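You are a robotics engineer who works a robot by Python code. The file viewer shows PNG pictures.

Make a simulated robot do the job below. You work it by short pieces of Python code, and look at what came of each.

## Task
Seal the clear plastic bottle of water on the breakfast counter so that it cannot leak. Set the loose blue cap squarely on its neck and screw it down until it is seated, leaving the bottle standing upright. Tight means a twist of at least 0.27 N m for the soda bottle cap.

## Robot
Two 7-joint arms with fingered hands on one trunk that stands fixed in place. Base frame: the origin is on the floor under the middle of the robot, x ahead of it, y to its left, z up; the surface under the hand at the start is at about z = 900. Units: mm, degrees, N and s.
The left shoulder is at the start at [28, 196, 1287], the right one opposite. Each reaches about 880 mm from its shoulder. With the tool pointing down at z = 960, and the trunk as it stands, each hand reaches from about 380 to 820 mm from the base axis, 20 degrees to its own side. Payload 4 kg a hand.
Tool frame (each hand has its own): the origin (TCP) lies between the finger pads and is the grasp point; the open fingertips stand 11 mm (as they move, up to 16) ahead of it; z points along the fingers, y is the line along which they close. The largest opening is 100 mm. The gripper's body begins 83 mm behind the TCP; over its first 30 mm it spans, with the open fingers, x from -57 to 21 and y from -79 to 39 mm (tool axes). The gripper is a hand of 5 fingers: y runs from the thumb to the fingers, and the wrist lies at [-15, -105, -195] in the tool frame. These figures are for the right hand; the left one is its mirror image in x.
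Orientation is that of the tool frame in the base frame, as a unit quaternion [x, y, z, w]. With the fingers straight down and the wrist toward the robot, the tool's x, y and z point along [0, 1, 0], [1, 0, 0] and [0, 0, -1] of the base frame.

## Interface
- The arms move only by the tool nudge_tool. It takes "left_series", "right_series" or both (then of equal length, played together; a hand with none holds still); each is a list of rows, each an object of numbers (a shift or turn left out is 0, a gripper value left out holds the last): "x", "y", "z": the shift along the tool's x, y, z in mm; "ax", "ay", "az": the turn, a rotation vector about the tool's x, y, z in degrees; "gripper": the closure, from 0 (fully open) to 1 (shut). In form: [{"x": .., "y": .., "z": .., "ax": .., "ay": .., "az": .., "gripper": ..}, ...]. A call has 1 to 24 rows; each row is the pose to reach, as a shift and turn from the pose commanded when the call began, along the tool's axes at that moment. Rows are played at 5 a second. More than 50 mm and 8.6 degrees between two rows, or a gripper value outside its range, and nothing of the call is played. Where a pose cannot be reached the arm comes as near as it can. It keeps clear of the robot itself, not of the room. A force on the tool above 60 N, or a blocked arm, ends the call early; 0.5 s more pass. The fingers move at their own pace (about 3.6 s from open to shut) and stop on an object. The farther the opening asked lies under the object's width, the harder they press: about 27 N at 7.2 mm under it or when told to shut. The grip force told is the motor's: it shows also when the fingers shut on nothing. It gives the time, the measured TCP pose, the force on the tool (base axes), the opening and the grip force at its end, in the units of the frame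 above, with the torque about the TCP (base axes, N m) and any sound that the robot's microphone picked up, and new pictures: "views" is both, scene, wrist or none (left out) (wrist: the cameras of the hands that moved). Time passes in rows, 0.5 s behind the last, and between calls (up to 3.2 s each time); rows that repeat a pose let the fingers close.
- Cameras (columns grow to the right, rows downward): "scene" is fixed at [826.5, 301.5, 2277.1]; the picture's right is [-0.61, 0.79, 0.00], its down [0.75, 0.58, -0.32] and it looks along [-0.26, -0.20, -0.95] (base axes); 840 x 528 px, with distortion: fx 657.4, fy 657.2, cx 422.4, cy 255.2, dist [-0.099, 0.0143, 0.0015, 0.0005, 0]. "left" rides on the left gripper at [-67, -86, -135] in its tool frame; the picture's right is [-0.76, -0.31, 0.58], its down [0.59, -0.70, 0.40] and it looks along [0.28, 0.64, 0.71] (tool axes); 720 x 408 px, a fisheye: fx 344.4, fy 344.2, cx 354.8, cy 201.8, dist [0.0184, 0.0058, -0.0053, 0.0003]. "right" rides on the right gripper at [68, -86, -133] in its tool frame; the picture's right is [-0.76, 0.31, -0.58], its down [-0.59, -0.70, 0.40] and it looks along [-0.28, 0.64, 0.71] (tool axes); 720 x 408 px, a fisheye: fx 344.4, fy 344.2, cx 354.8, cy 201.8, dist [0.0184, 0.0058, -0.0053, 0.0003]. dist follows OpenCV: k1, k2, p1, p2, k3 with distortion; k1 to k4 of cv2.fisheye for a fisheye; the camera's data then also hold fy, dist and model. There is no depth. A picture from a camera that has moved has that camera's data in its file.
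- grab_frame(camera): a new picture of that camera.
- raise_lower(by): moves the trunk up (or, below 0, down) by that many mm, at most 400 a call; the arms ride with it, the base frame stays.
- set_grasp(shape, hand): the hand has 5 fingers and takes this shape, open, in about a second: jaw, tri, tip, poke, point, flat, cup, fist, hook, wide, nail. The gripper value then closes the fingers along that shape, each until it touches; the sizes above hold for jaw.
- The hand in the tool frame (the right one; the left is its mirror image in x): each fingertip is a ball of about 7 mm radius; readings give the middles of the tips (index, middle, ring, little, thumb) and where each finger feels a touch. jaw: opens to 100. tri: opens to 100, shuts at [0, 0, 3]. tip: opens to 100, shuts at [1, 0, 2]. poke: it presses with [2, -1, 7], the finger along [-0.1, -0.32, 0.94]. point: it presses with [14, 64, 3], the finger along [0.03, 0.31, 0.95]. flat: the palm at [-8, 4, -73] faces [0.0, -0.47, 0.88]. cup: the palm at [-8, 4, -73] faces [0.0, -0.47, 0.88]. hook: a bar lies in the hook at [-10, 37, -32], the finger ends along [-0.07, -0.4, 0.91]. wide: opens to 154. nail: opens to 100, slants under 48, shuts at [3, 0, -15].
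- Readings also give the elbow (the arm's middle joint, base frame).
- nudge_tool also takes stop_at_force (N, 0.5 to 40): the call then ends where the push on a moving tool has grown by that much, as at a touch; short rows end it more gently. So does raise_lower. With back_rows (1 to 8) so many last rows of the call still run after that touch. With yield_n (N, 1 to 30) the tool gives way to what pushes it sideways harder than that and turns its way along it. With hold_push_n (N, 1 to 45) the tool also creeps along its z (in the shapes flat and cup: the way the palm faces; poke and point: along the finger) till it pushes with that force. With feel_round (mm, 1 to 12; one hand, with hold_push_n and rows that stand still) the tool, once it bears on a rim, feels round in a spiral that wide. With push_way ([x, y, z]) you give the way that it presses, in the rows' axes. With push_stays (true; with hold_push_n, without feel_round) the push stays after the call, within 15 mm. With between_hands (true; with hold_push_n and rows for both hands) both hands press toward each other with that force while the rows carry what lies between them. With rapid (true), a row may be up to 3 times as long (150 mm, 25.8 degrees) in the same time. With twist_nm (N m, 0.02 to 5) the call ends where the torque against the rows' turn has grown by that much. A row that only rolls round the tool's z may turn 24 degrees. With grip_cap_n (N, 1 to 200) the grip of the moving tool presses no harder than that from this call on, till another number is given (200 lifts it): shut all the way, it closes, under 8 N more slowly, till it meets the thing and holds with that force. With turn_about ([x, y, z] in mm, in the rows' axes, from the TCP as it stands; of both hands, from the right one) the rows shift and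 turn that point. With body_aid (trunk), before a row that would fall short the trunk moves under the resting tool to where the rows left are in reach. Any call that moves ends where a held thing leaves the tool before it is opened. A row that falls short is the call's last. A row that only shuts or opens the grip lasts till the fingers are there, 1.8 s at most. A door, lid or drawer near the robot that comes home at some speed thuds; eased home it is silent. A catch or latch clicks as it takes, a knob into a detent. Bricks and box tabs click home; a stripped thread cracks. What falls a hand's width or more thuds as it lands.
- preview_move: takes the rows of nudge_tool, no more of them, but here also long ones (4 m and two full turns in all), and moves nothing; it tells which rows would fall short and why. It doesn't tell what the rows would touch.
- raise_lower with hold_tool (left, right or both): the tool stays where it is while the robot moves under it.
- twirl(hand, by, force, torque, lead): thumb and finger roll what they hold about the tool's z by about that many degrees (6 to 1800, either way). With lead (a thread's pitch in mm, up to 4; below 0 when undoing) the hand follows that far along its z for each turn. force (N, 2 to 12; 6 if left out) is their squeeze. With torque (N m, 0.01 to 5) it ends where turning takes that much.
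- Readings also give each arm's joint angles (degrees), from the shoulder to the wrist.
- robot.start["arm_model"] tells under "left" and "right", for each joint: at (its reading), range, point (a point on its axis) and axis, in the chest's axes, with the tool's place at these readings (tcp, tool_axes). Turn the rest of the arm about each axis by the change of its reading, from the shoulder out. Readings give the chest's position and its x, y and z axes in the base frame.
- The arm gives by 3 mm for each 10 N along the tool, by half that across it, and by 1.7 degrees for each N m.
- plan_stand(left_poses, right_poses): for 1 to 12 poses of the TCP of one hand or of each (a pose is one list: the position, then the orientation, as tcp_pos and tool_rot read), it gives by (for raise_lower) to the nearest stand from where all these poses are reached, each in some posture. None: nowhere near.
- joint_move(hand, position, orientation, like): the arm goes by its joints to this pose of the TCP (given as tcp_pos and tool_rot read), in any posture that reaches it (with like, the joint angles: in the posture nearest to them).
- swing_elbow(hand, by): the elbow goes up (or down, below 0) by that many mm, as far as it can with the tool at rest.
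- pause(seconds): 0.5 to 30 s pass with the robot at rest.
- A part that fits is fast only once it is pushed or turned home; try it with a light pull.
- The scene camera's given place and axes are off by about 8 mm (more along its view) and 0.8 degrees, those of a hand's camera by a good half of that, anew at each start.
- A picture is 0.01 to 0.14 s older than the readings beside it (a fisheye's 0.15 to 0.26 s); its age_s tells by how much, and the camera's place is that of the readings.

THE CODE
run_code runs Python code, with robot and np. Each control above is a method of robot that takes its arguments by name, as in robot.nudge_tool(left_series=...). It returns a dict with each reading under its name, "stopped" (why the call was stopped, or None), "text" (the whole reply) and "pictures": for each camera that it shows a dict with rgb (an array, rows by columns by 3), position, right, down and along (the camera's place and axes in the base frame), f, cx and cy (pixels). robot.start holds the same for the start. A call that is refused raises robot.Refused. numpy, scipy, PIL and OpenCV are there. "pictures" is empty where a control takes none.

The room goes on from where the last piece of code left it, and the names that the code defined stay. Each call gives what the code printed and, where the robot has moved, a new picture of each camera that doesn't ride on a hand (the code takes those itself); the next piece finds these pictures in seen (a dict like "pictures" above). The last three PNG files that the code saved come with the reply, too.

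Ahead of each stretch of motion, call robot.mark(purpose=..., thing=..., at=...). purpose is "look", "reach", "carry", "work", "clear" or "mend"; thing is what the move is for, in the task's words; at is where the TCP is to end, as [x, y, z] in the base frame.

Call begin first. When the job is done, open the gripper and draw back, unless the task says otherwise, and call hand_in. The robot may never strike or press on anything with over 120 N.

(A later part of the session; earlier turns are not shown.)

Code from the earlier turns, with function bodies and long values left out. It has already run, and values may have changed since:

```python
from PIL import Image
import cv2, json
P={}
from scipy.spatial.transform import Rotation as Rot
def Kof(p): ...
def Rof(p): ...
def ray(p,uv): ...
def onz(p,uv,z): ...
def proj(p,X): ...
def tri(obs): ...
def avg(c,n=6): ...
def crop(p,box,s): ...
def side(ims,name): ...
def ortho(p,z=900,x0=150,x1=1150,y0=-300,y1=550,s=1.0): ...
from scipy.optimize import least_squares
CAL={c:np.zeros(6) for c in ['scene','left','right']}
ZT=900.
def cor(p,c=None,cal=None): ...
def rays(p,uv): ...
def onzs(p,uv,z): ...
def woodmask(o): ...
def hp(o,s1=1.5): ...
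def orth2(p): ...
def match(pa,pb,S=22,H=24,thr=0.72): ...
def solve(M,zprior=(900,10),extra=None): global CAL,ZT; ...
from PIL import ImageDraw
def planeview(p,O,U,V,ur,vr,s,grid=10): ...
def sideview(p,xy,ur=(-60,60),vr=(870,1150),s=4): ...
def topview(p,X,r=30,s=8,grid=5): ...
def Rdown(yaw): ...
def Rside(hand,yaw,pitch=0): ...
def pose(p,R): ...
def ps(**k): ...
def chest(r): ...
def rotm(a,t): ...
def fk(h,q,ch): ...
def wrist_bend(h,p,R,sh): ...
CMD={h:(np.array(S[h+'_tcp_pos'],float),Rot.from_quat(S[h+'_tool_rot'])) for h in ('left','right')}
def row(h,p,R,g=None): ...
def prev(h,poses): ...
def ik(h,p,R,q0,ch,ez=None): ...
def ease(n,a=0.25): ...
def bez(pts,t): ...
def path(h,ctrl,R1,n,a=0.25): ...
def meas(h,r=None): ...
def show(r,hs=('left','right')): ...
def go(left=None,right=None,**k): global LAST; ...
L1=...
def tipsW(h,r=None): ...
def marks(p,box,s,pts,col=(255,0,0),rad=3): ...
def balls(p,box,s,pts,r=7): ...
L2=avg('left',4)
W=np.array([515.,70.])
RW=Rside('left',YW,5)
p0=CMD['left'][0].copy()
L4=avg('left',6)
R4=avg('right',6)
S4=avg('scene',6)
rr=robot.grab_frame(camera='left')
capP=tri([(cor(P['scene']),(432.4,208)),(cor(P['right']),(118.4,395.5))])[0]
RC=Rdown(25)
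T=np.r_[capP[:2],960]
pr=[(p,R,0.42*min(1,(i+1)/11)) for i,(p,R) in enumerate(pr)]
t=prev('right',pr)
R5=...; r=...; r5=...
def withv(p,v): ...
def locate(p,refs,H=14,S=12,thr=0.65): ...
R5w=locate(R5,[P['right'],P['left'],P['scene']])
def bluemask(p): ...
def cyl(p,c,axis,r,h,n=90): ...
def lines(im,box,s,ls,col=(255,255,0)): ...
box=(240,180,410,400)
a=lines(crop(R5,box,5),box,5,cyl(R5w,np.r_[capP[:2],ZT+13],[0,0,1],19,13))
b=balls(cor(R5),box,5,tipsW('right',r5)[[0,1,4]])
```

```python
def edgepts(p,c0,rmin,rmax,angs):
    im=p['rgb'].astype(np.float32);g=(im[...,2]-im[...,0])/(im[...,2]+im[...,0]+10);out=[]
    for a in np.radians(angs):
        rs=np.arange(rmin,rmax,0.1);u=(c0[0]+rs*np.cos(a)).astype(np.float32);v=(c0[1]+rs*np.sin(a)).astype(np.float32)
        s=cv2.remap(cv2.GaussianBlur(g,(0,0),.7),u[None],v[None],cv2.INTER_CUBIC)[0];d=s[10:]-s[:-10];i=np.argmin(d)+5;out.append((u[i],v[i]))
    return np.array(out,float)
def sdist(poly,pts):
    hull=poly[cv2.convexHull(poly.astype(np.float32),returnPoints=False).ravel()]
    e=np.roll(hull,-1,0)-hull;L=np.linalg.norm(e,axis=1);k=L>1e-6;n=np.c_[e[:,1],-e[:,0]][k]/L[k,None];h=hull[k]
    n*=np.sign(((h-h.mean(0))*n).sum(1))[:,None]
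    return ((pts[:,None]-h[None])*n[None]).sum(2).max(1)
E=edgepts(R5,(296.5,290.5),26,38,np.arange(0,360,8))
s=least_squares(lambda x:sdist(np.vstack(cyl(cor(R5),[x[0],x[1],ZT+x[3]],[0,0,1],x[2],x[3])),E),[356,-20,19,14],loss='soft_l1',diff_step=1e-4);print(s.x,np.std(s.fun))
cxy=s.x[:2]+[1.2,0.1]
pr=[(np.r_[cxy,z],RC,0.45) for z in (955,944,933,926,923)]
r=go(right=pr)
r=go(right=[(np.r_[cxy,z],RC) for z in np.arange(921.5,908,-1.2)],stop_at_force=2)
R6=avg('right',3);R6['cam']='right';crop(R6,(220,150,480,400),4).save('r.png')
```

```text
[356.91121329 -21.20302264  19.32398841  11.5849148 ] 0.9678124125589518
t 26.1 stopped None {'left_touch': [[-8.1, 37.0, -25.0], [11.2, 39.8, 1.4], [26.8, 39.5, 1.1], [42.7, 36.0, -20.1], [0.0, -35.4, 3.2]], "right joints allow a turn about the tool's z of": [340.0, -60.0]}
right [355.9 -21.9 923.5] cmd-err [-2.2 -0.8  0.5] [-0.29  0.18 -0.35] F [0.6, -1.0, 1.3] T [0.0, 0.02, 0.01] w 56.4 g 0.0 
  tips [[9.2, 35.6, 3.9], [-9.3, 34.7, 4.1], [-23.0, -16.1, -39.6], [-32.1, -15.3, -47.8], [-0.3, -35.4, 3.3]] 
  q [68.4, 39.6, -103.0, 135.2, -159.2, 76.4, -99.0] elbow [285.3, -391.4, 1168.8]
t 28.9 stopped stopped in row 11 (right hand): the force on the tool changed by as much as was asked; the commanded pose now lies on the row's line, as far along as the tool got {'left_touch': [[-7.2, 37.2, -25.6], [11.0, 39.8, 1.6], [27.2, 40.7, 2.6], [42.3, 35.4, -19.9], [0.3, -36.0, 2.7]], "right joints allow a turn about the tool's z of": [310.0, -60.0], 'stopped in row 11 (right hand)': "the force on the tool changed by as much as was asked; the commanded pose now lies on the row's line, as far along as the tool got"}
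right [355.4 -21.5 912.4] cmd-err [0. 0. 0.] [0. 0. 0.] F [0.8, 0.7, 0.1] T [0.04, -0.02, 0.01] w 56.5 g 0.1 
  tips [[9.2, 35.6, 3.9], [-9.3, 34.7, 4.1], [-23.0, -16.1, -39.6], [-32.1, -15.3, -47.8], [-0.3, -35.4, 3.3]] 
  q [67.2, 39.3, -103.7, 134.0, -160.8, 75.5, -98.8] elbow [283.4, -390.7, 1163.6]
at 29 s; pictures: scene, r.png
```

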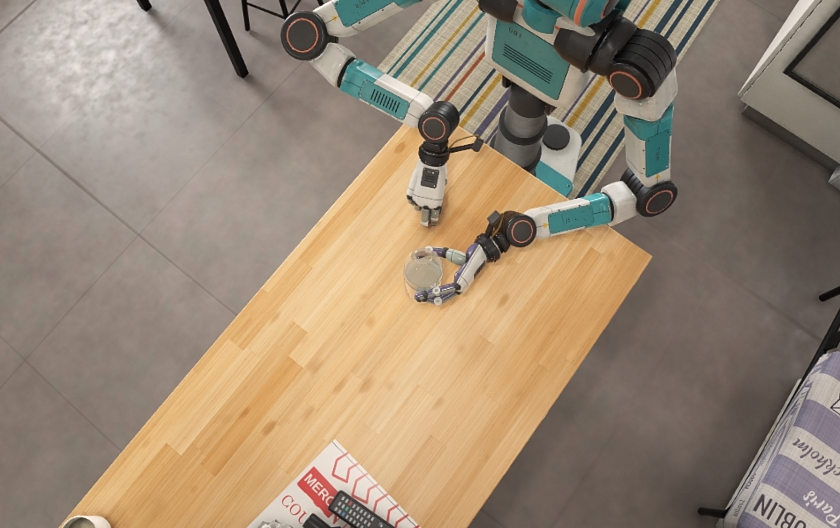

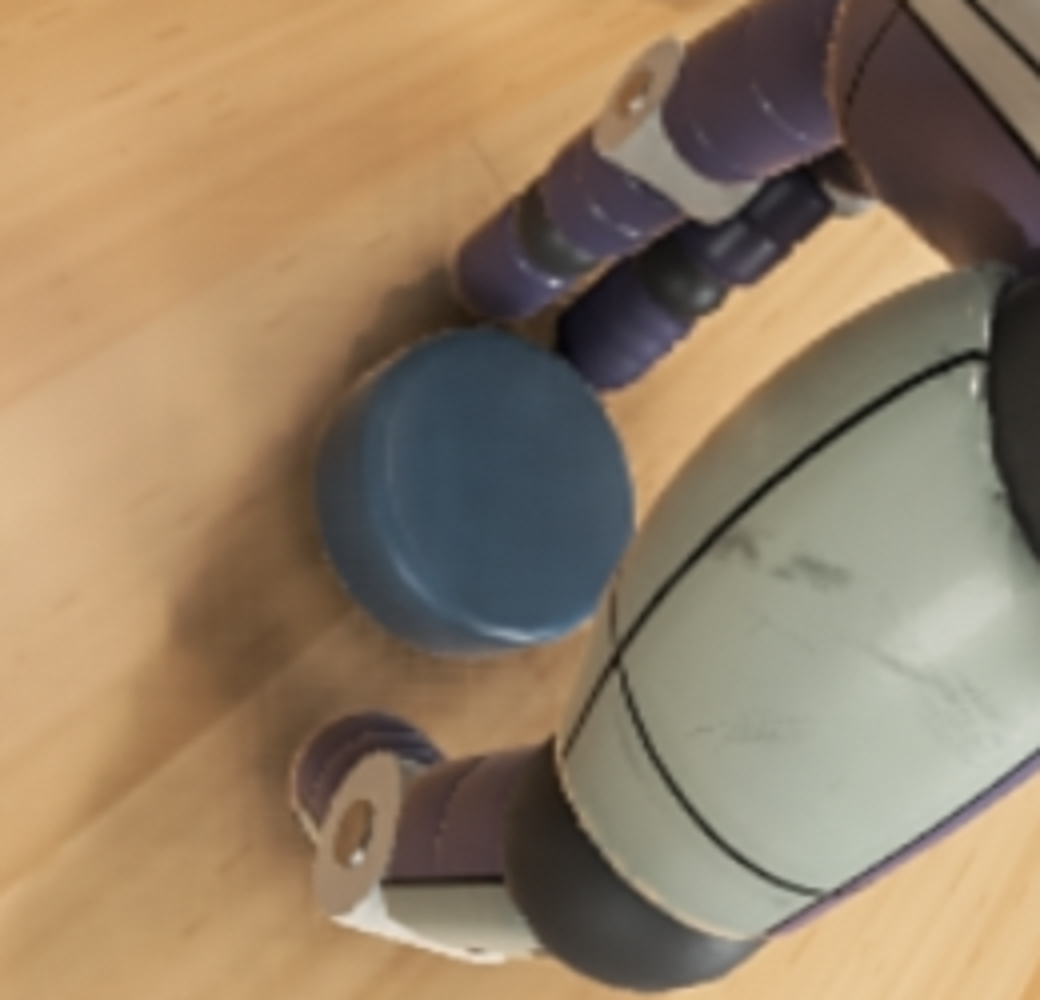

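```python
p0,R0=CMD['right']
r=go(right=[(p0,R0,1.0)],grip_cap_n=15);r7=r
R7=avg('right',4);R7['cam']='right';box=(250,170,450,390)
p,R=meas('right')
side([crop(R7,box,4),lines(balls(cor(R7),box,4,tipsW('right')[[0,1,4]]),box,4,cyl(cor(R7),[p[0],p[1],915.5],[0,0,1],19.3,14.5))],'r.png')
```

```text
t 31.0 stopped None {'left_mean force': [0.0, -0.07, -3.85], 'left_touch': [[-7.8, 36.7, -25.0], [10.7, 39.9, 0.3], [28.2, 40.5, 1.5], [42.8, 36.7, -20.3], [0.1, -36.1, 2.4]], 'right_mean force': [0.09, 0.07, 0.09], 'right_touch': [[8.6, 16.7, 3.6], [-6.6, 15.3, 3.3], None, None, [0.0, -21.3, 3.4]], "right joints allow a turn about the tool's z of": [310.0, -60.0]}
right [355.4 -21.6 912.5] cmd-err [ 0.  -0.1  0.1] [0. 0. 0.] F [0.1, 0.0, 0.7] T [-0.02, -0.01, -0.01] w 30.7 g 14.7 
  tips [[8.8, 19.6, 4.5], [-8.9, 19.2, 2.5], [-23.1, -18.6, -47.9], [-31.2, -16.8, -56.8], [0.0, -26.3, 2.8]] 
  q [67.2, 39.3, -103.7, 134.1, -160.9, 75.6, -98.8] elbow [283.4, -390.7, 1163.6]
at 31 s; pictures: scene, r.png
```

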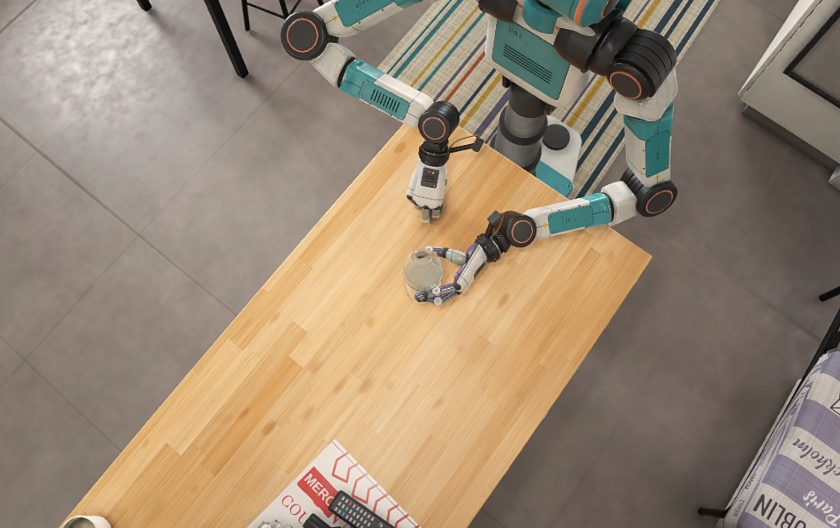

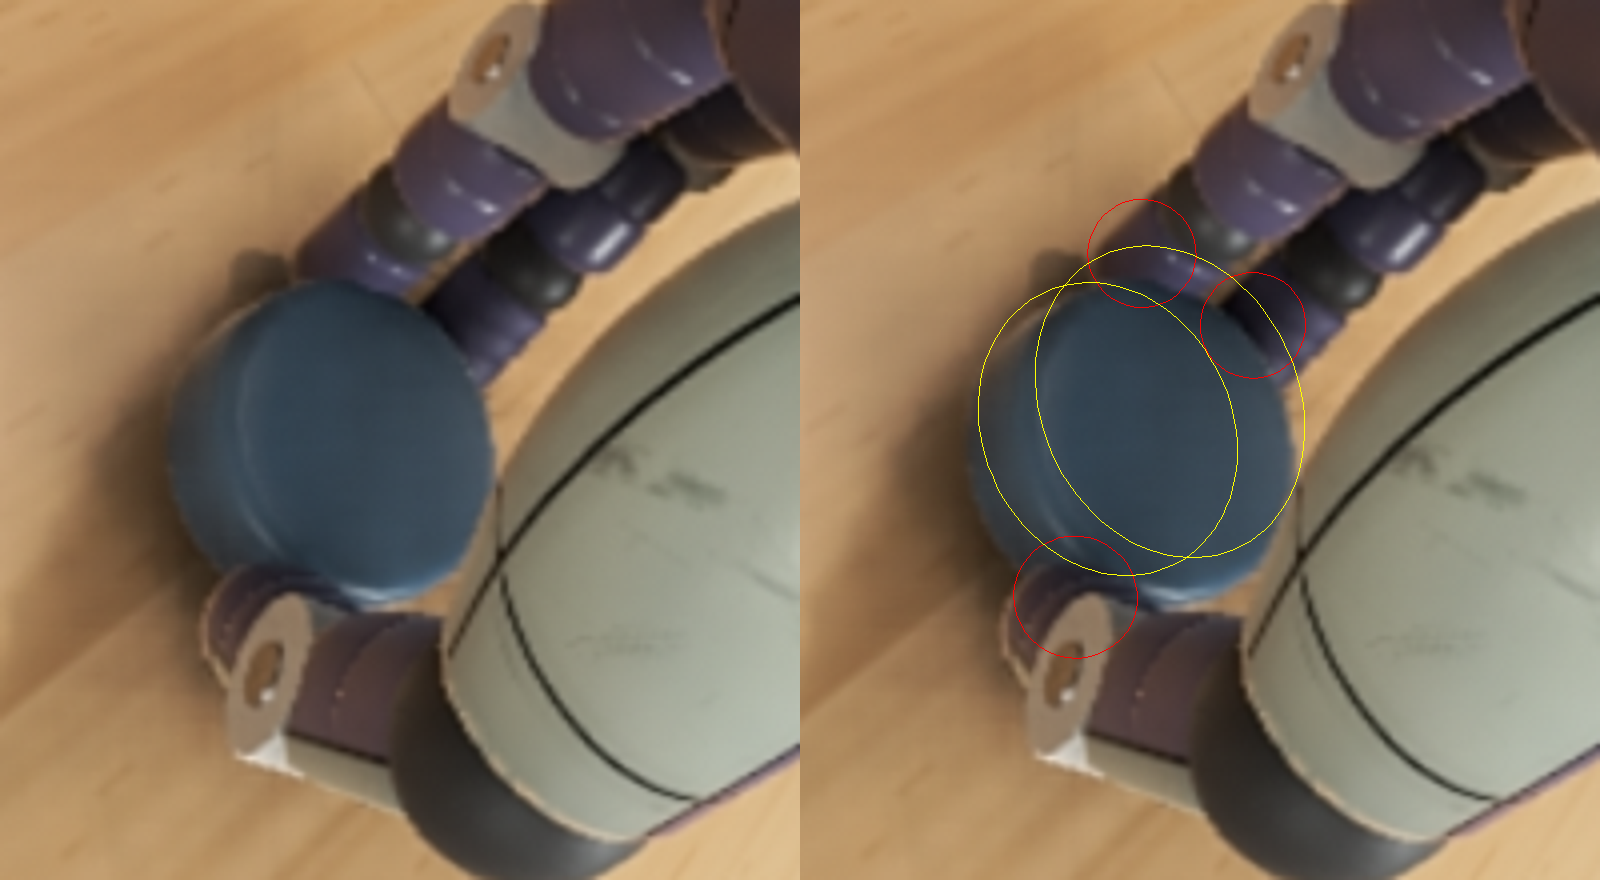

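```python
N=np.array([513.,69.3]);COFF=np.array([0,-2.5,0])
R55=Rdown(55)
T=np.r_[N,1134]-R55.apply(COFF)
p0=CMD['right'][0]
pr=path('right',[p0+[0,0,170],p0+[20,10,290],T+[0,0,45],T],R55,17,a=0.35)
print(np.round([p for p,_ in pr]))
t=prev('right',pr);print(t)
if t.startswith('every'):
    robot.mark(purpose='carry',thing='loose blue cap',at=[float(T[0]),float(T[1]),1115.])
    r=go(right=pr);r8=r
    R8=avg('right',6);R8['cam']='right';L8=avg('left',6);L8['cam']='left';S8=avg('scene',4);S8['cam']='scene'
    side([crop(R8,(200,170,450,400),4),crop(L8,(470,0,690,200),4)],'r.png')
    side([sideview(cor(L8),N,(-40,40),(1075,1160),10),sideview(cor(R8),N,(-40,40),(1075,1170),10)],'zoom.png')
```

```text
[[ 355.  -21.  917.]
 [ 355.  -21.  927.]
 [ 356.  -21.  943.]
 [ 356.  -21.  964.]
 [ 358.  -20.  990.]
 [ 361.  -18. 1022.]
 [ 367.  -15. 1055.]
 [ 376.  -10. 1086.]
 [ 389.   -2. 1115.]
 [ 408.    9. 1140.]
 [ 432.   23. 1157.]
 [ 459.   39. 1165.]
 [ 482.   52. 1163.]
 [ 499.   62. 1156.]
 [ 510.   69. 1147.]
 [ 514.   71. 1138.]
 [ 514.   71. 1134.]]
every row is in reach
right fingertips at the last pose, as now bent (base frame): [[519.0, 92.0, 1130.0], [534.0, 82.0, 1131.0], [523.0, 42.0, 1182.0], [531.0, 38.0, 1191.0], [500.0, 49.0, 1132.0]]
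t 34.9 stopped None {'left_touch': [[-7.5, 37.5, -25.3], [11.0, 40.4, 0.2], [28.1, 39.4, 1.9], [42.7, 35.8, -20.4], [-0.8, -35.8, 2.6]], 'right_touch': [[8.9, 15.8, 5.1], [-6.7, 15.1, 4.7], None, None, [1.5, -20.6, 2.3]], "right joints allow a turn about the tool's z of": [180.0, 0.0]}
right [ 515.3   70.4 1134.2] cmd-err [ 0.9 -0.9  0.2] [ 0.15 -0.29 -0.02] F [0.5, -0.5, 0.0] T [0.02, -0.05, 0.01] w 29.9 g 14.9 
  tips [[8.8, 19.6, 4.5], [-8.9, 19.2, 2.5], [-23.8, -19.0, -54.6], [-31.5, -18.0, -62.6], [2.1, -25.4, 3.0]] 
  q [93.5, 26.6, -85.0, 101.8, -101.5, 60.5, -156.5] elbow [350.6, -325.3, 1300.6]
at 35 s; pictures: scene, r.png, zoom.png
```

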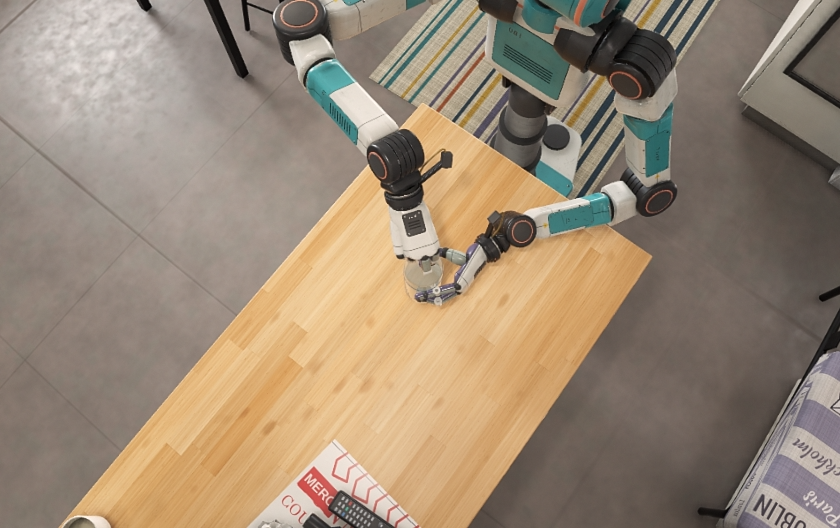

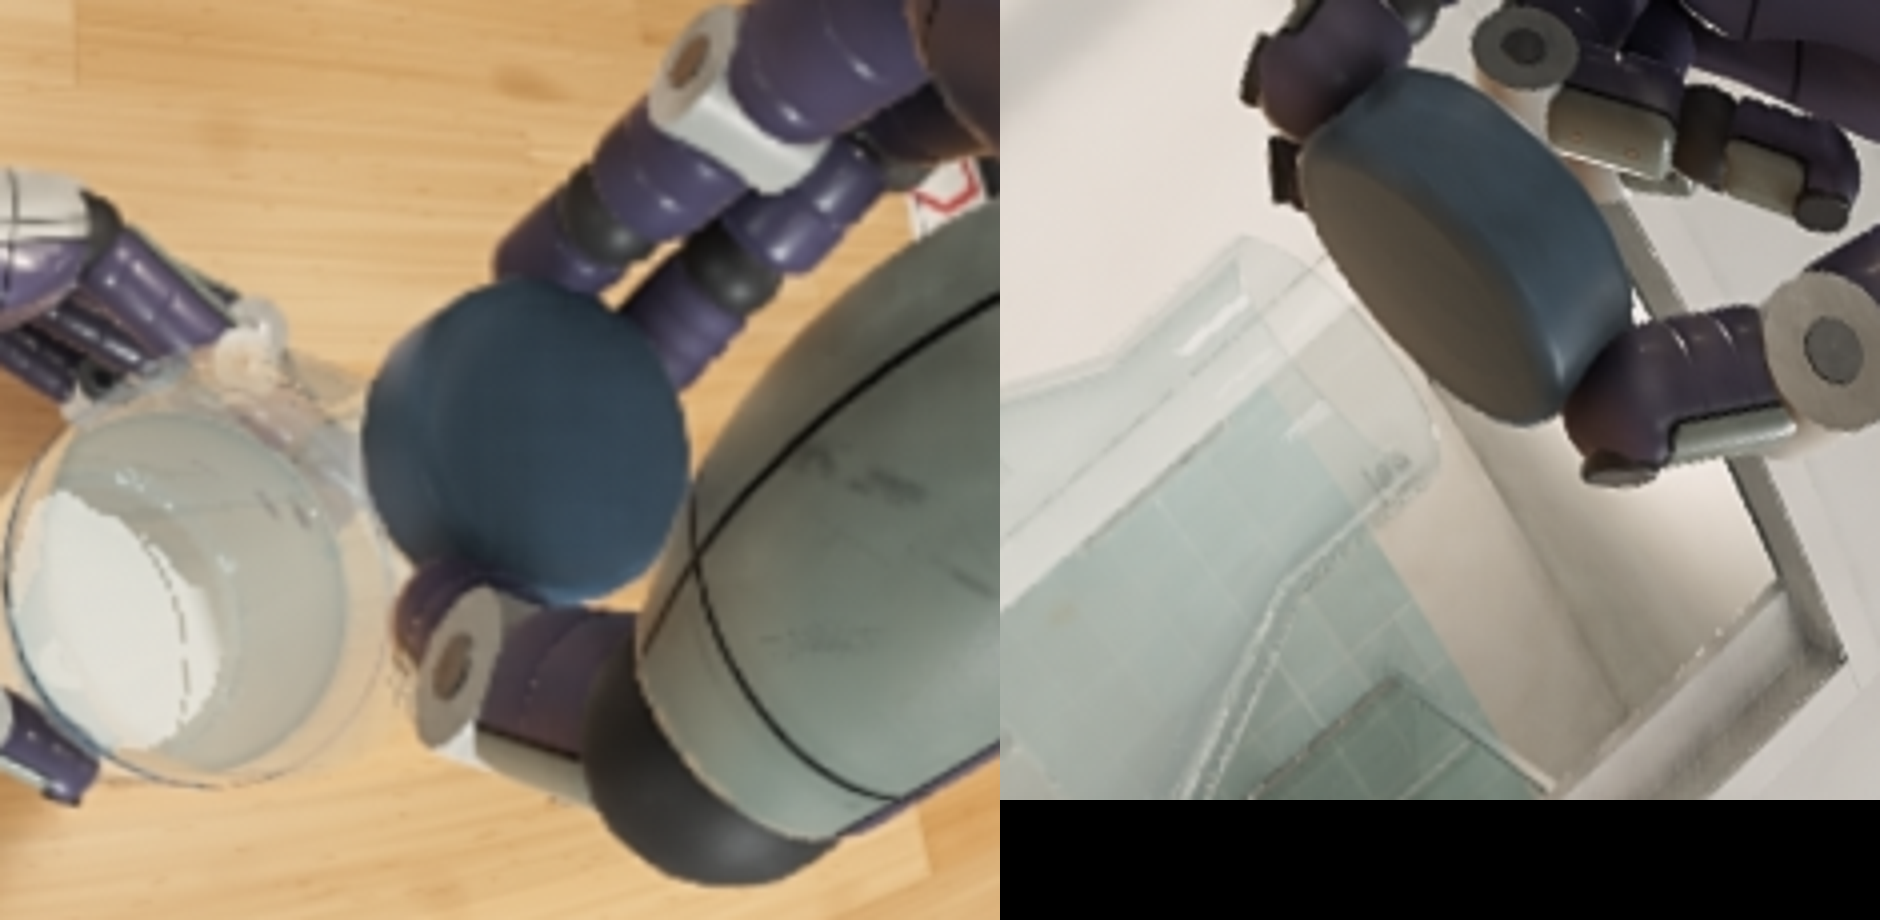

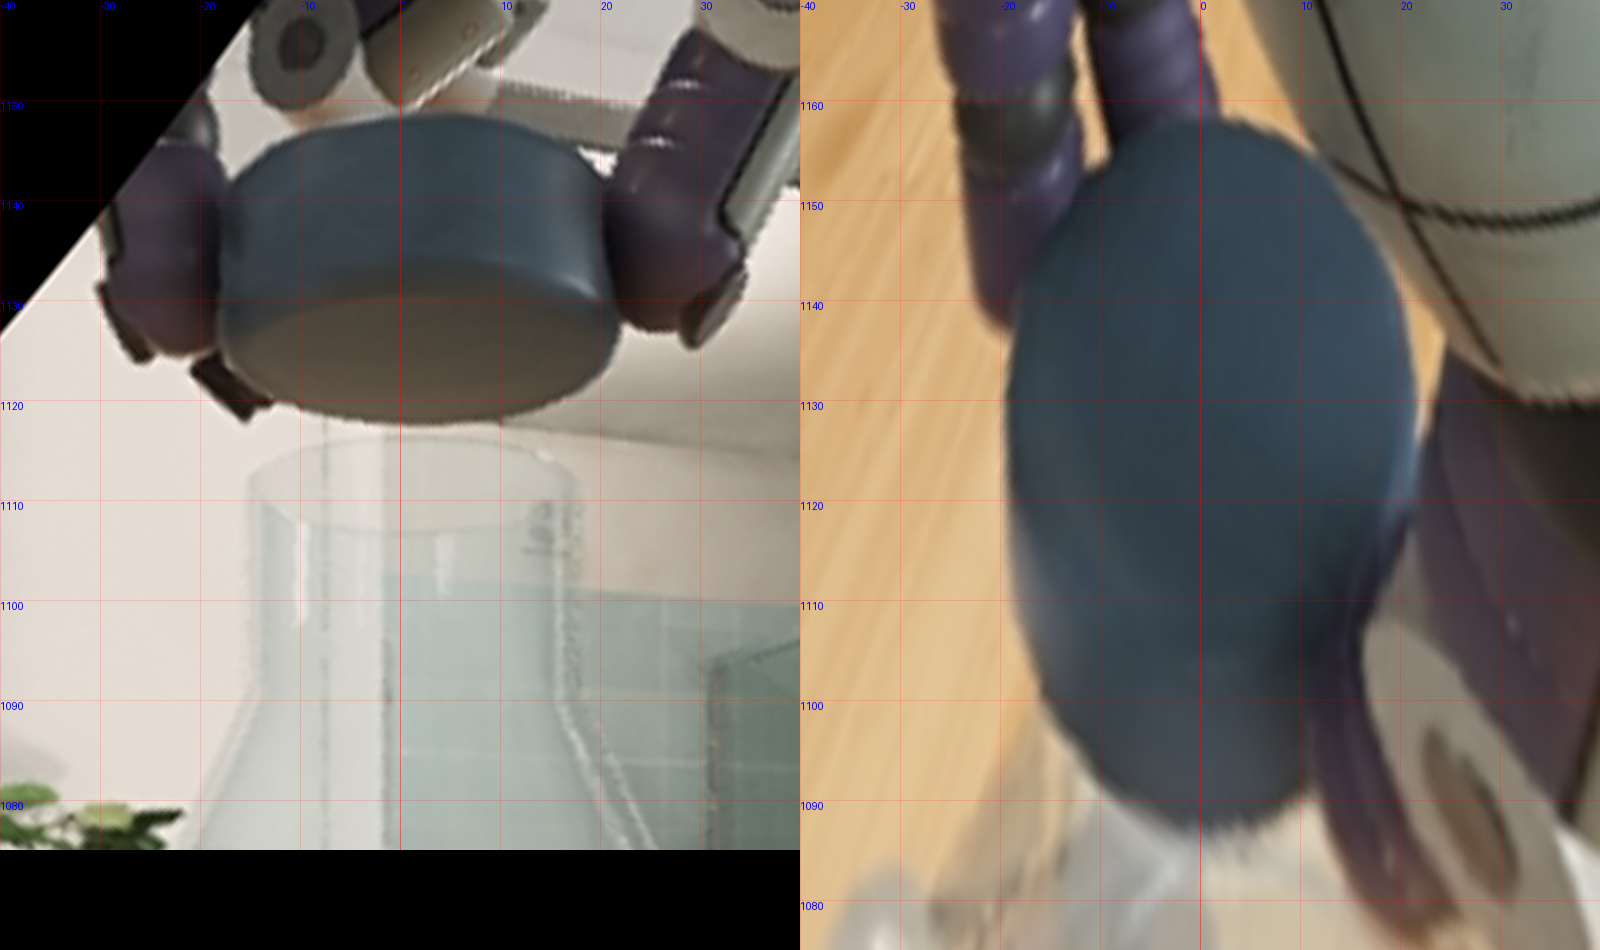

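```python
def snap(p,uv,center,mode,w=4,sig=0.7):
    im=p['rgb'].astype(np.float32);g=cv2.GaussianBlur(im[...,0],(0,0),sig);out=[];st=[]
    t=np.roll(uv,-1,0)-np.roll(uv,1,0);n=np.c_[t[:,1],-t[:,0]];n/=np.linalg.norm(n,axis=1)[:,None]+1e-9;n*=np.sign(((uv-center)*n).sum(1))[:,None]
    for q,nn in zip(uv,n):
        rs=np.arange(-w-2,w+2,0.1);pts=(q+rs[:,None]*nn).astype(np.float32)
        s=cv2.remap(g,pts[None,:,0],pts[None,:,1],cv2.INTER_CUBIC)[0]
        if mode=='edge': d=(s[25:-15]-s[15:-25])
        else: d=np.minimum(s[40:],s[:-40])-s[20:-20]
        i=np.argmax(d);out.append(pts[i+20]);st.append(d[i] if 2<i<len(d)-3 else 0)
    return np.array(out,float),np.array(st)
def hullpts(poly,n=80):
    h=poly[cv2.convexHull(poly.astype(np.float32),returnPoints=False).ravel()];h=np.vstack([h,h[:1]])
    L=np.r_[0,np.cumsum(np.linalg.norm(np.diff(h,axis=0),axis=1))];t=np.linspace(0,L[-1],n,endpoint=False)
    return np.c_[np.interp(t,L,h[:,0]),np.interp(t,L,h[:,1])]
def ax(a,b): v=np.array([np.tan(np.radians(a)),np.tan(np.radians(b)),1]);return v/np.linalg.norm(v)
def capm(p,x,r=19.2,h=16,b=1.2):
    A=ax(x[3],x[4]);c=np.array(x[:3]);return np.vstack(cyl(p,c+A*h,A,r-b,h)+cyl(p,c+A*(h-b),A,r,h-2*b))
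def ringm(p,x,r): return cyl(p,x[:3],ax(x[3],x[4]),r,0,120)[0]
def dots(im,box,s,uv,col=(255,0,0)):
    d=ImageDraw.Draw(im)
    for u,v in uv:x,y=(u+.5-box[0])*s,(v+.5-box[1])*s;d.ellipse([x-1.5,y-1.5,x+1.5,y+1.5],fill=col)
    return im
cL,cR=cor(L8),cor(R8);print(cL['position'],cR['position'])
def get(p,poly,mode,thr,w=4):
    u=hullpts(poly);e,s=snap(p,u,u.mean(0),mode,w);return e[s>thr]
ecL=get(cL,capm(cL,[512.5,67.7,1126.5,0,0]),'edge',22)
ecR=get(cR,capm(cR,[512.5,68,1122,0,0]),'edge',22,6)
erL=get(cL,ringm(cL,[512,67.7,1007,0,0],39.3),'line',12,5)
erR=get(cR,ringm(cR,[513,69,1004,0,0],39.3),'line',8,5)
bL=(290,0,690,330);bR=(180,200,400,400)
side([dots(crop(L8,bL,2.5),bL,2.5,np.vstack([ecL,erL])),lines(dots(crop(R8,bR,4),bR,4,np.vstack([ecR,erR])),bR,4,[ringm(cR,[513,69,1004,0,0],39.3)])],'zoom.png')
```

```text
[ 368.25317469  118.66647139 1065.51696062] [ 417.97355387   41.16914301 1269.19086467]
at 35 s; pictures: zoom.png
```

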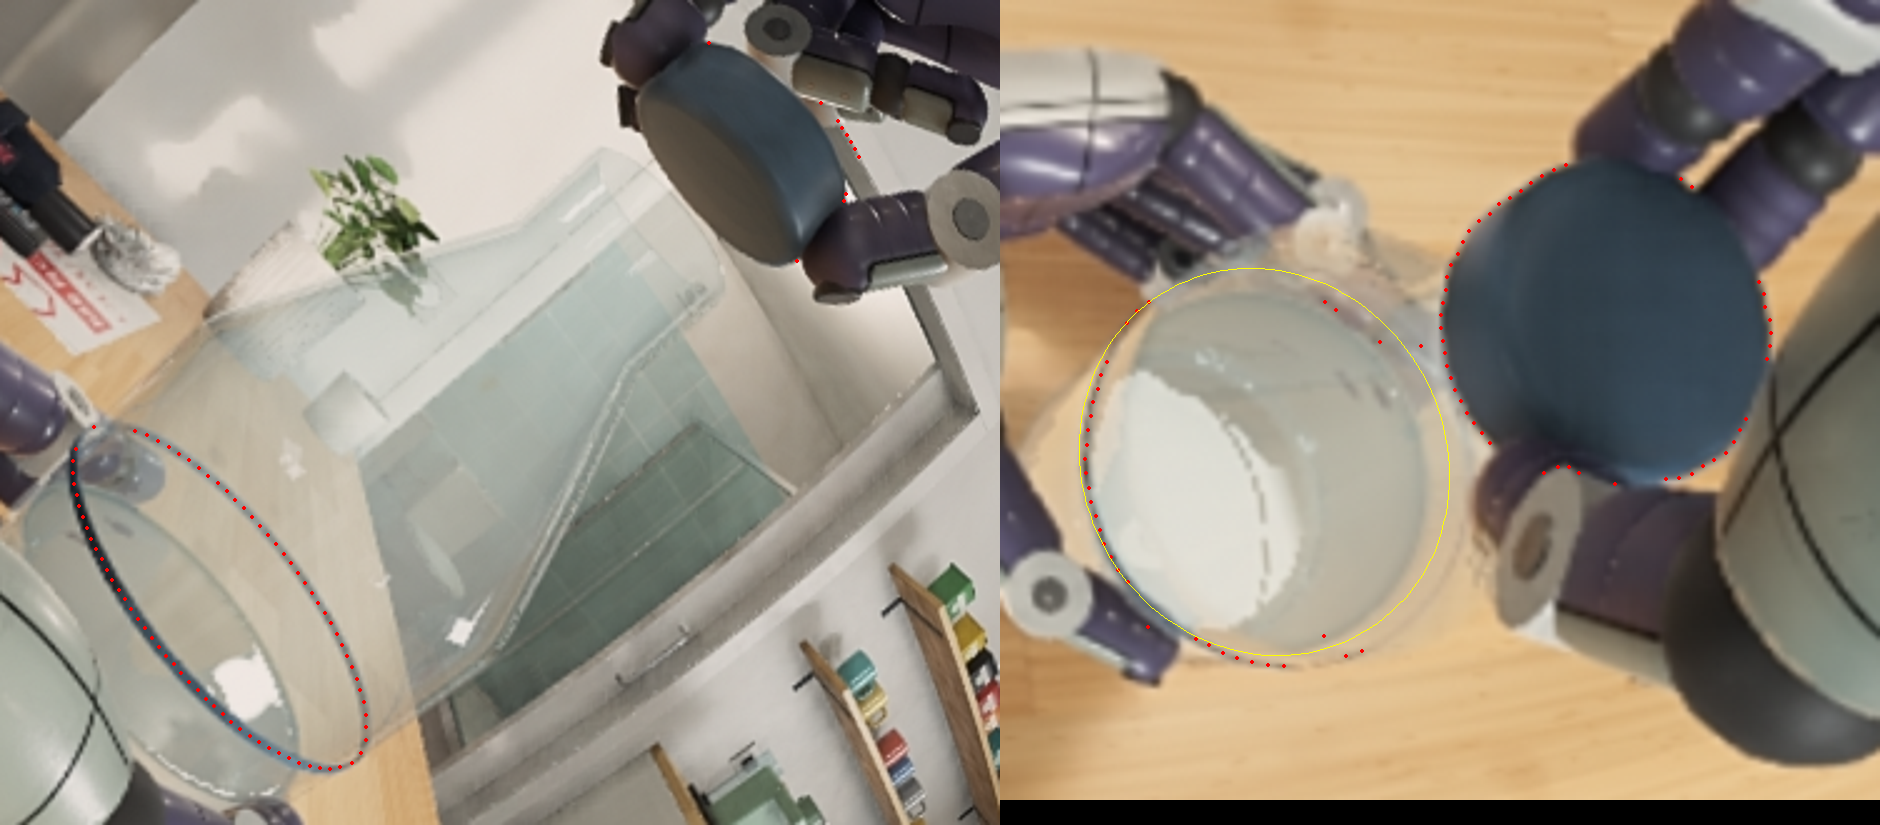

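```python
ecL=get(cL,capm(cL,[512.5,67.7,1125,0,0],19.3,14),'edge',22,5)
# cap size and pose from both cameras; right camera may be shifted against the left (d)
def sh(p,d): q=dict(p);q['position']=p['position']+np.array(d);return q
def f(x):
    cap=x[:5];r,h=x[5:7];ring=np.r_[x[7:10],x[14:16]];rr=x[10];cr=sh(cR,x[11:14])
    return np.r_[sdist(capm(cL,cap,r,h),ecL),sdist(capm(cr,cap,r,h),ecR),sdist(ringm(cL,ring,rr),erL),sdist(ringm(cr,ring,rr),erR),x[11:14]/6]
s=least_squares(f,[512.5,67.7,1125,0,0,19.3,14,512,67.7,1007,39.3,0,0,0,0,0],loss='cauchy',f_scale=0.4,jac='3-point');x=s.x
print('cap',np.round(x[:7],2),'ring',np.round(x[7:11],2),'tilt',np.round(x[14:],2),'d',np.round(x[11:14],2),np.median(abs(s.fun)))
XF=x.copy()
bL=(500,0,660,160);cr=sh(cR,x[11:14])
a=lines(dots(crop(L8,bL,6),bL,6,ecL),bL,6,[hullpts(capm(cL,x[:5],x[5],x[6]))]+cyl(cL,[x[7],x[8],1111.3],[0,0,1],16.4,20))
b=lines(dots(crop(R8,bR,4),bR,4,np.vstack([ecR,erR])),bR,4,[hullpts(capm(cr,x[:5],x[5],x[6])),ringm(cr,np.r_[x[7:10],x[14:16]],x[10])])
side([a,b],'zoom.png')
# ring in the earlier picture, when the bottle stood free
for q,c0 in ((L1,[770.5,169,1009]),(L2,[770,167.5,1007])):
    c=cor(q);e=get(c,ringm(c,c0+[0,0],39.3),'line',12,5)
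    s=least_squares(lambda y:sdist(ringm(c,y,x[10]),e),c0+[0,0],loss='cauchy',f_scale=.4);print(len(e),np.round(s.x,2))
```

```text
cap [ 5.12190e+02  6.76500e+01  1.12365e+03 -1.30000e-01 -1.40000e-01
  1.96800e+01  1.50200e+01] ring [ 514.47   67.49 1008.11   40.4 ] tilt [-0.19  0.11] d [ 0.06 -0.42 -0.16] 0.11838527928054282
76 [ 7.78050e+02  1.67150e+02  1.00964e+03 -1.40000e-01 -2.00000e-02]
7 [ 7.77070e+02  1.67120e+02  1.00858e+03 -2.80000e-01 -3.00000e-02]
at 35 s; pictures: zoom.png
```

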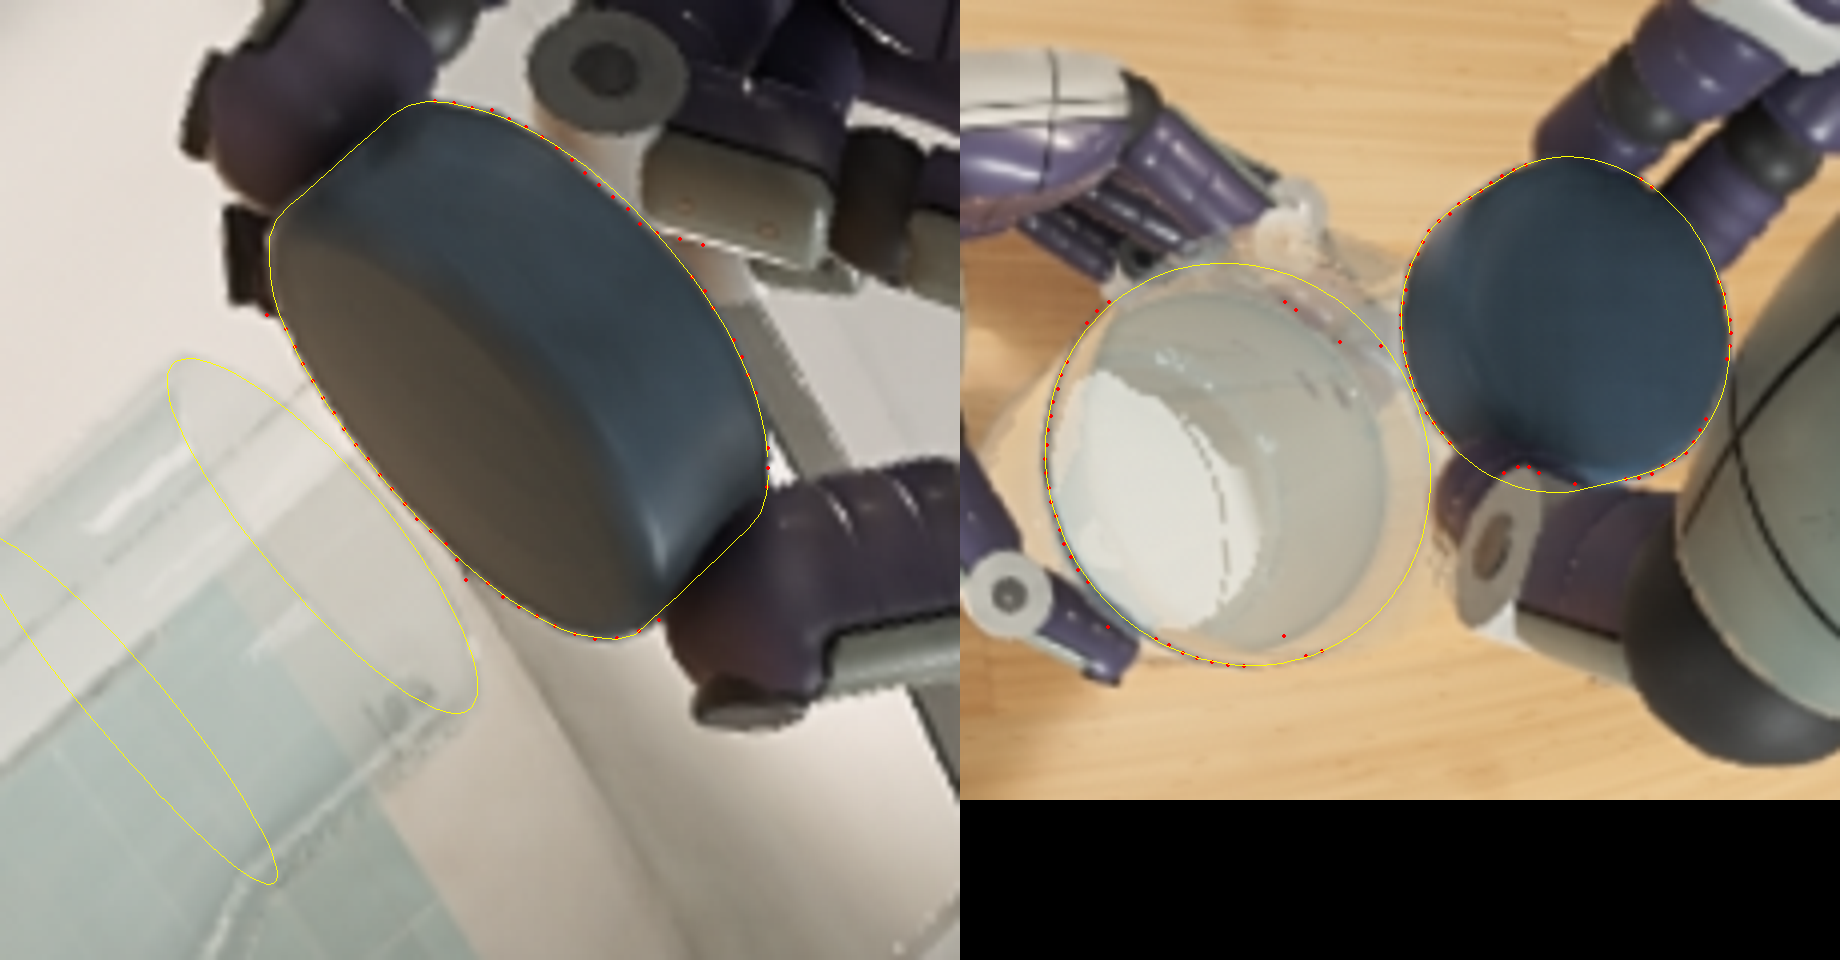

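```python
p0=CMD['right'][0]+[1.6,-0.2,0]
r=go(right=[(p0-[0,0,d],R55) for d in (2,5,8,10,11.5,13,14.5,16,17.5,19,20.5,22,23.5,25,26.5)],stop_at_force=4)
def look(name='zoom.png',n=4):
    global Lc,Rc
    Rc=avg('right',n);Rc['cam']='right';Lc=avg('left',n);Lc['cam']='left'
    side([sideview(cor(Lc),[514.1,67.6],(-40,40),(1070,1150),10),crop(Rc,(200,190,430,390),4)],name)
look()
```

```text
t 36.7 stopped stopped in row 6 (right hand): the force on the tool changed by as much as was asked; the commanded pose now lies on the row's line, as far along as the tool got {'left_touch': [[-8.5, 36.9, -24.9], [11.6, 39.9, 0.6], [28.6, 40.3, 1.5], [43.8, 36.1, -19.9], [-0.1, -35.8, 3.0]], 'right_touch': [[8.0, 16.2, 6.0], [-7.7, 14.8, 4.0], None, None, [0.1, -20.9, 2.7]], "right joints allow a turn about the tool's z of": [180.0, 0.0], 'stopped in row 6 (right hand)': "the force on the tool changed by as much as was asked; the commanded pose now lies on the row's line, as far along as the tool got"}
right [ 517.2   70.3 1124.9] cmd-err [0. 0. 0.] [0. 0. 0.] F [-0.4, 0.2, 0.7] T [-0.01, 0.01, -0.01] w 30.0 g 14.8 
  tips [[8.8, 19.6, 4.5], [-8.9, 19.2, 2.5], [-23.8, -19.0, -54.6], [-31.5, -18.0, -62.6], [0.6, -25.7, 2.8]] 
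  q [92.7, 26.4, -85.5, 101.5, -102.4, 59.9, -156.6] elbow [349.6, -321.9, 1296.1]
at 37 s; pictures: scene, zoom.png
```

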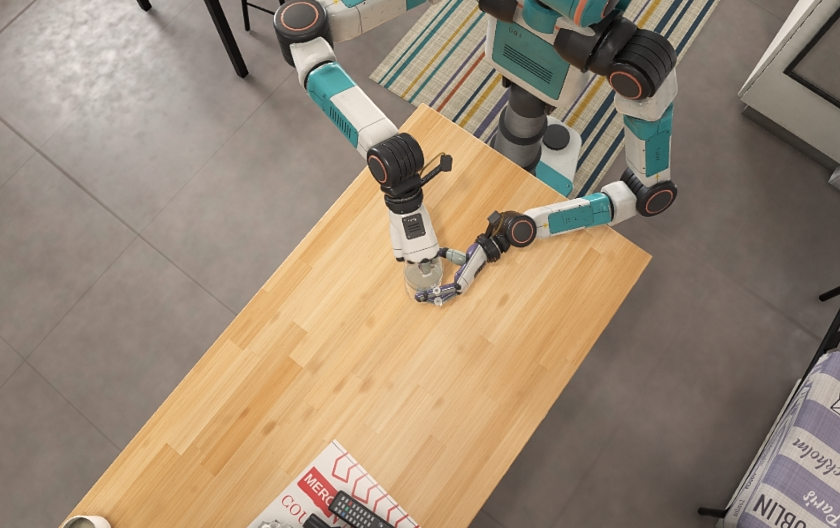

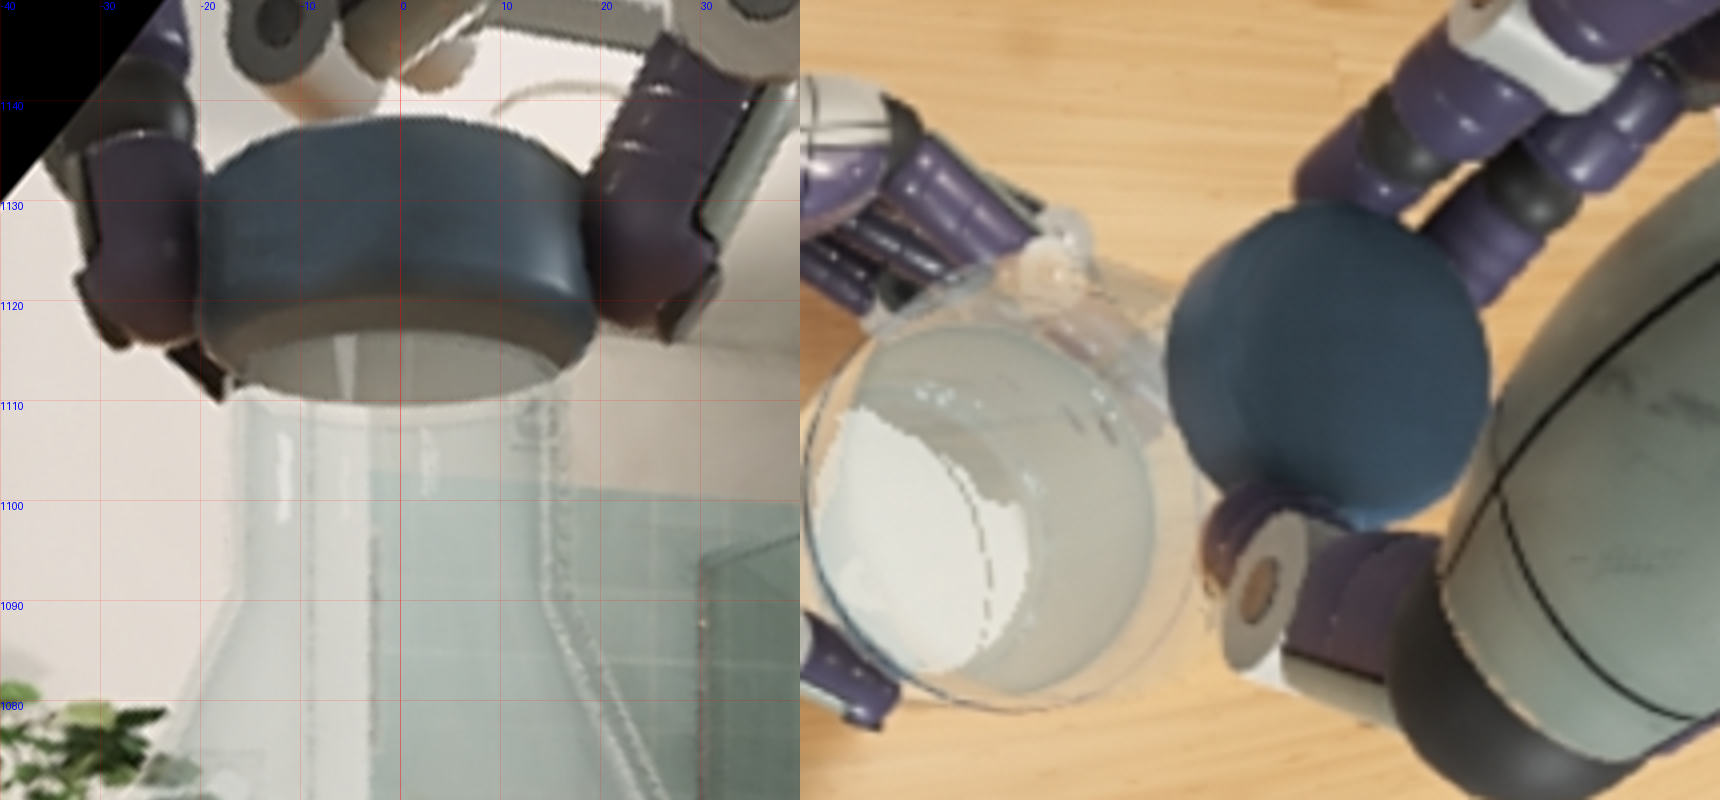

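```python
def fitall(Lp,Rp,zc,useR=True):
    cL,cR=cor(Lp),cor(Rp);r_,h_,rr=XF[5],XF[6],XF[10]
    x=np.r_[514.1,67.6,zc,0,0,XF[7:10],0,0,0,0,0]
    for it in range(2):
        cr=sh(cR,x[10:13])
        e1=get(cL,capm(cL,x[:5],r_,h_),'edge',18,5-it*2);e2=get(cr,capm(cr,x[:5],r_,h_),'edge',22,6-it*3)
        e3=get(cL,ringm(cL,x[5:10],rr),'line',12,5-it*2);e4=get(cr,ringm(cr,x[5:10],rr),'line',8,4-it*2)
        def f(x):
            cr=sh(cR,x[10:13])
            return np.r_[sdist(capm(cL,x[:5],r_,h_),e1),useR*sdist(capm(cr,x[:5],r_,h_),e2),sdist(ringm(cL,x[5:10],rr),e3),useR*sdist(ringm(cr,x[5:10],rr),e4),x[10:13]/4]
        s=least_squares(f,x,loss='cauchy',f_scale=0.4,jac='3-point');x=s.x
    nk=x[5:8]+ax(x[8],x[9])*104
    print('n',len(e1),len(e2),len(e3),len(e4),'cap',np.round(x[:3],1),'tilt',np.round(x[3:5],1),'neck',np.round(nk,1),'tilt',np.round(x[8:10],1),'cap-neck',np.round(x[:3]-nk,2),'d',np.round(x[10:],1),'res',round(np.median(abs(s.fun)),2))
    return x
x=fitall(Lc,Rc,1114.4)
L9,R9=Lc,Rc
def turn(y0,y1,off,n,a=0.25,dz=0,g=None):
    p0,R0=CMD['right'];c=p0+R0.apply(off);out=[]
    for s in ease(n,a):
        Q=Rot.from_euler('z',(y1-y0)*s,degrees=True);out.append((c+Q.apply(p0-c)+[0,0,dz*s],Q*R0)+(() if g is None else (g,)))
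    return out
print(prev('right',turn(55,-65,[0.3,-2.3,0],16)))
```

```text
n 56 47 77 32 cap [ 514.7   67.8 1114.9] tilt [0.5 0. ] neck [ 514.2   67.9 1112.3] tilt [-0.   0.1] cap-neck [ 0.44 -0.1   2.65] d [1.7 0.7 1. ] res 0.14
every row is in reach
right fingertips at the last pose, as now bent (base frame): [[532.0, 52.0, 1121.0], [516.0, 45.0, 1122.0], [487.0, 74.0, 1180.0], [479.0, 70.0, 1187.0], [506.0, 91.0, 1122.0]]
at 37 s; pictures: scene
```

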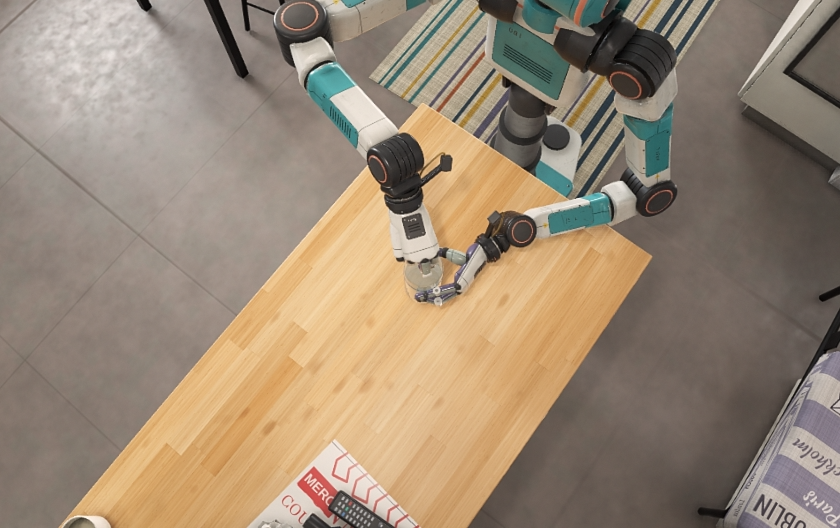

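```python
robot.mark(purpose='work',thing='loose blue cap',at=[513.,68.,1122.])
OFF=[0.3,-2.3,0]
p0,R0=CMD['right']
r=go(right=[(p0,R0)]*2+turn(55,5,OFF,9),hold_push_n=5,twist_nm=0.3)
print('left',r['left_contact_force'],r['left_wrist_torque'],r['left_tcp_pos'])
look();x=fitall(Lc,Rc,r['right_tcp_pos'][2]-10)
```

```text
t 39.5 stopped None {'left_touch': [[-8.0, 37.2, -24.5], [10.9, 39.7, 0.9], [27.6, 39.9, 2.7], [43.0, 36.4, -20.3], [-0.4, -35.8, 3.1]], 'right_touch': [[8.1, 15.4, 4.0], [-8.1, 14.8, 4.3], None, None, [0.7, -21.9, 3.4]], "right joints allow a turn about the tool's z of": [130.0, -50.0]}
right [ 518.8   68.9 1124.4] cmd-err [0. 0. 0.] [0. 0. 0.] F [-1.2, -0.5, 5.3] T [0.02, 0.04, 0.05] w 29.5 g 14.9 
  tips [[8.8, 19.6, 4.5], [-9.9, 19.1, 3.6], [-23.8, -19.0, -54.6], [-31.5, -18.0, -62.6], [-0.3, -26.1, 3.3]] 
  q [96.2, 17.8, -89.3, 105.6, -122.3, 86.0, -96.2] elbow [361.3, -273.1, 1314.3]
left [0.7, 0.4, -3.5] [-0.04, -0.04, -0.02] [517.1, 64.9, 987.7]
n 43 44 77 30 cap [ 515.2   67.7 1114.1] tilt [-0.4  0.7] neck [ 514.4   68.  1112.3] tilt [0.1 0.1] cap-neck [ 0.86 -0.33  1.87] d [ 2.  -1.2  2. ] res 0.13
at 39 s; pictures: scene, zoom.png
```

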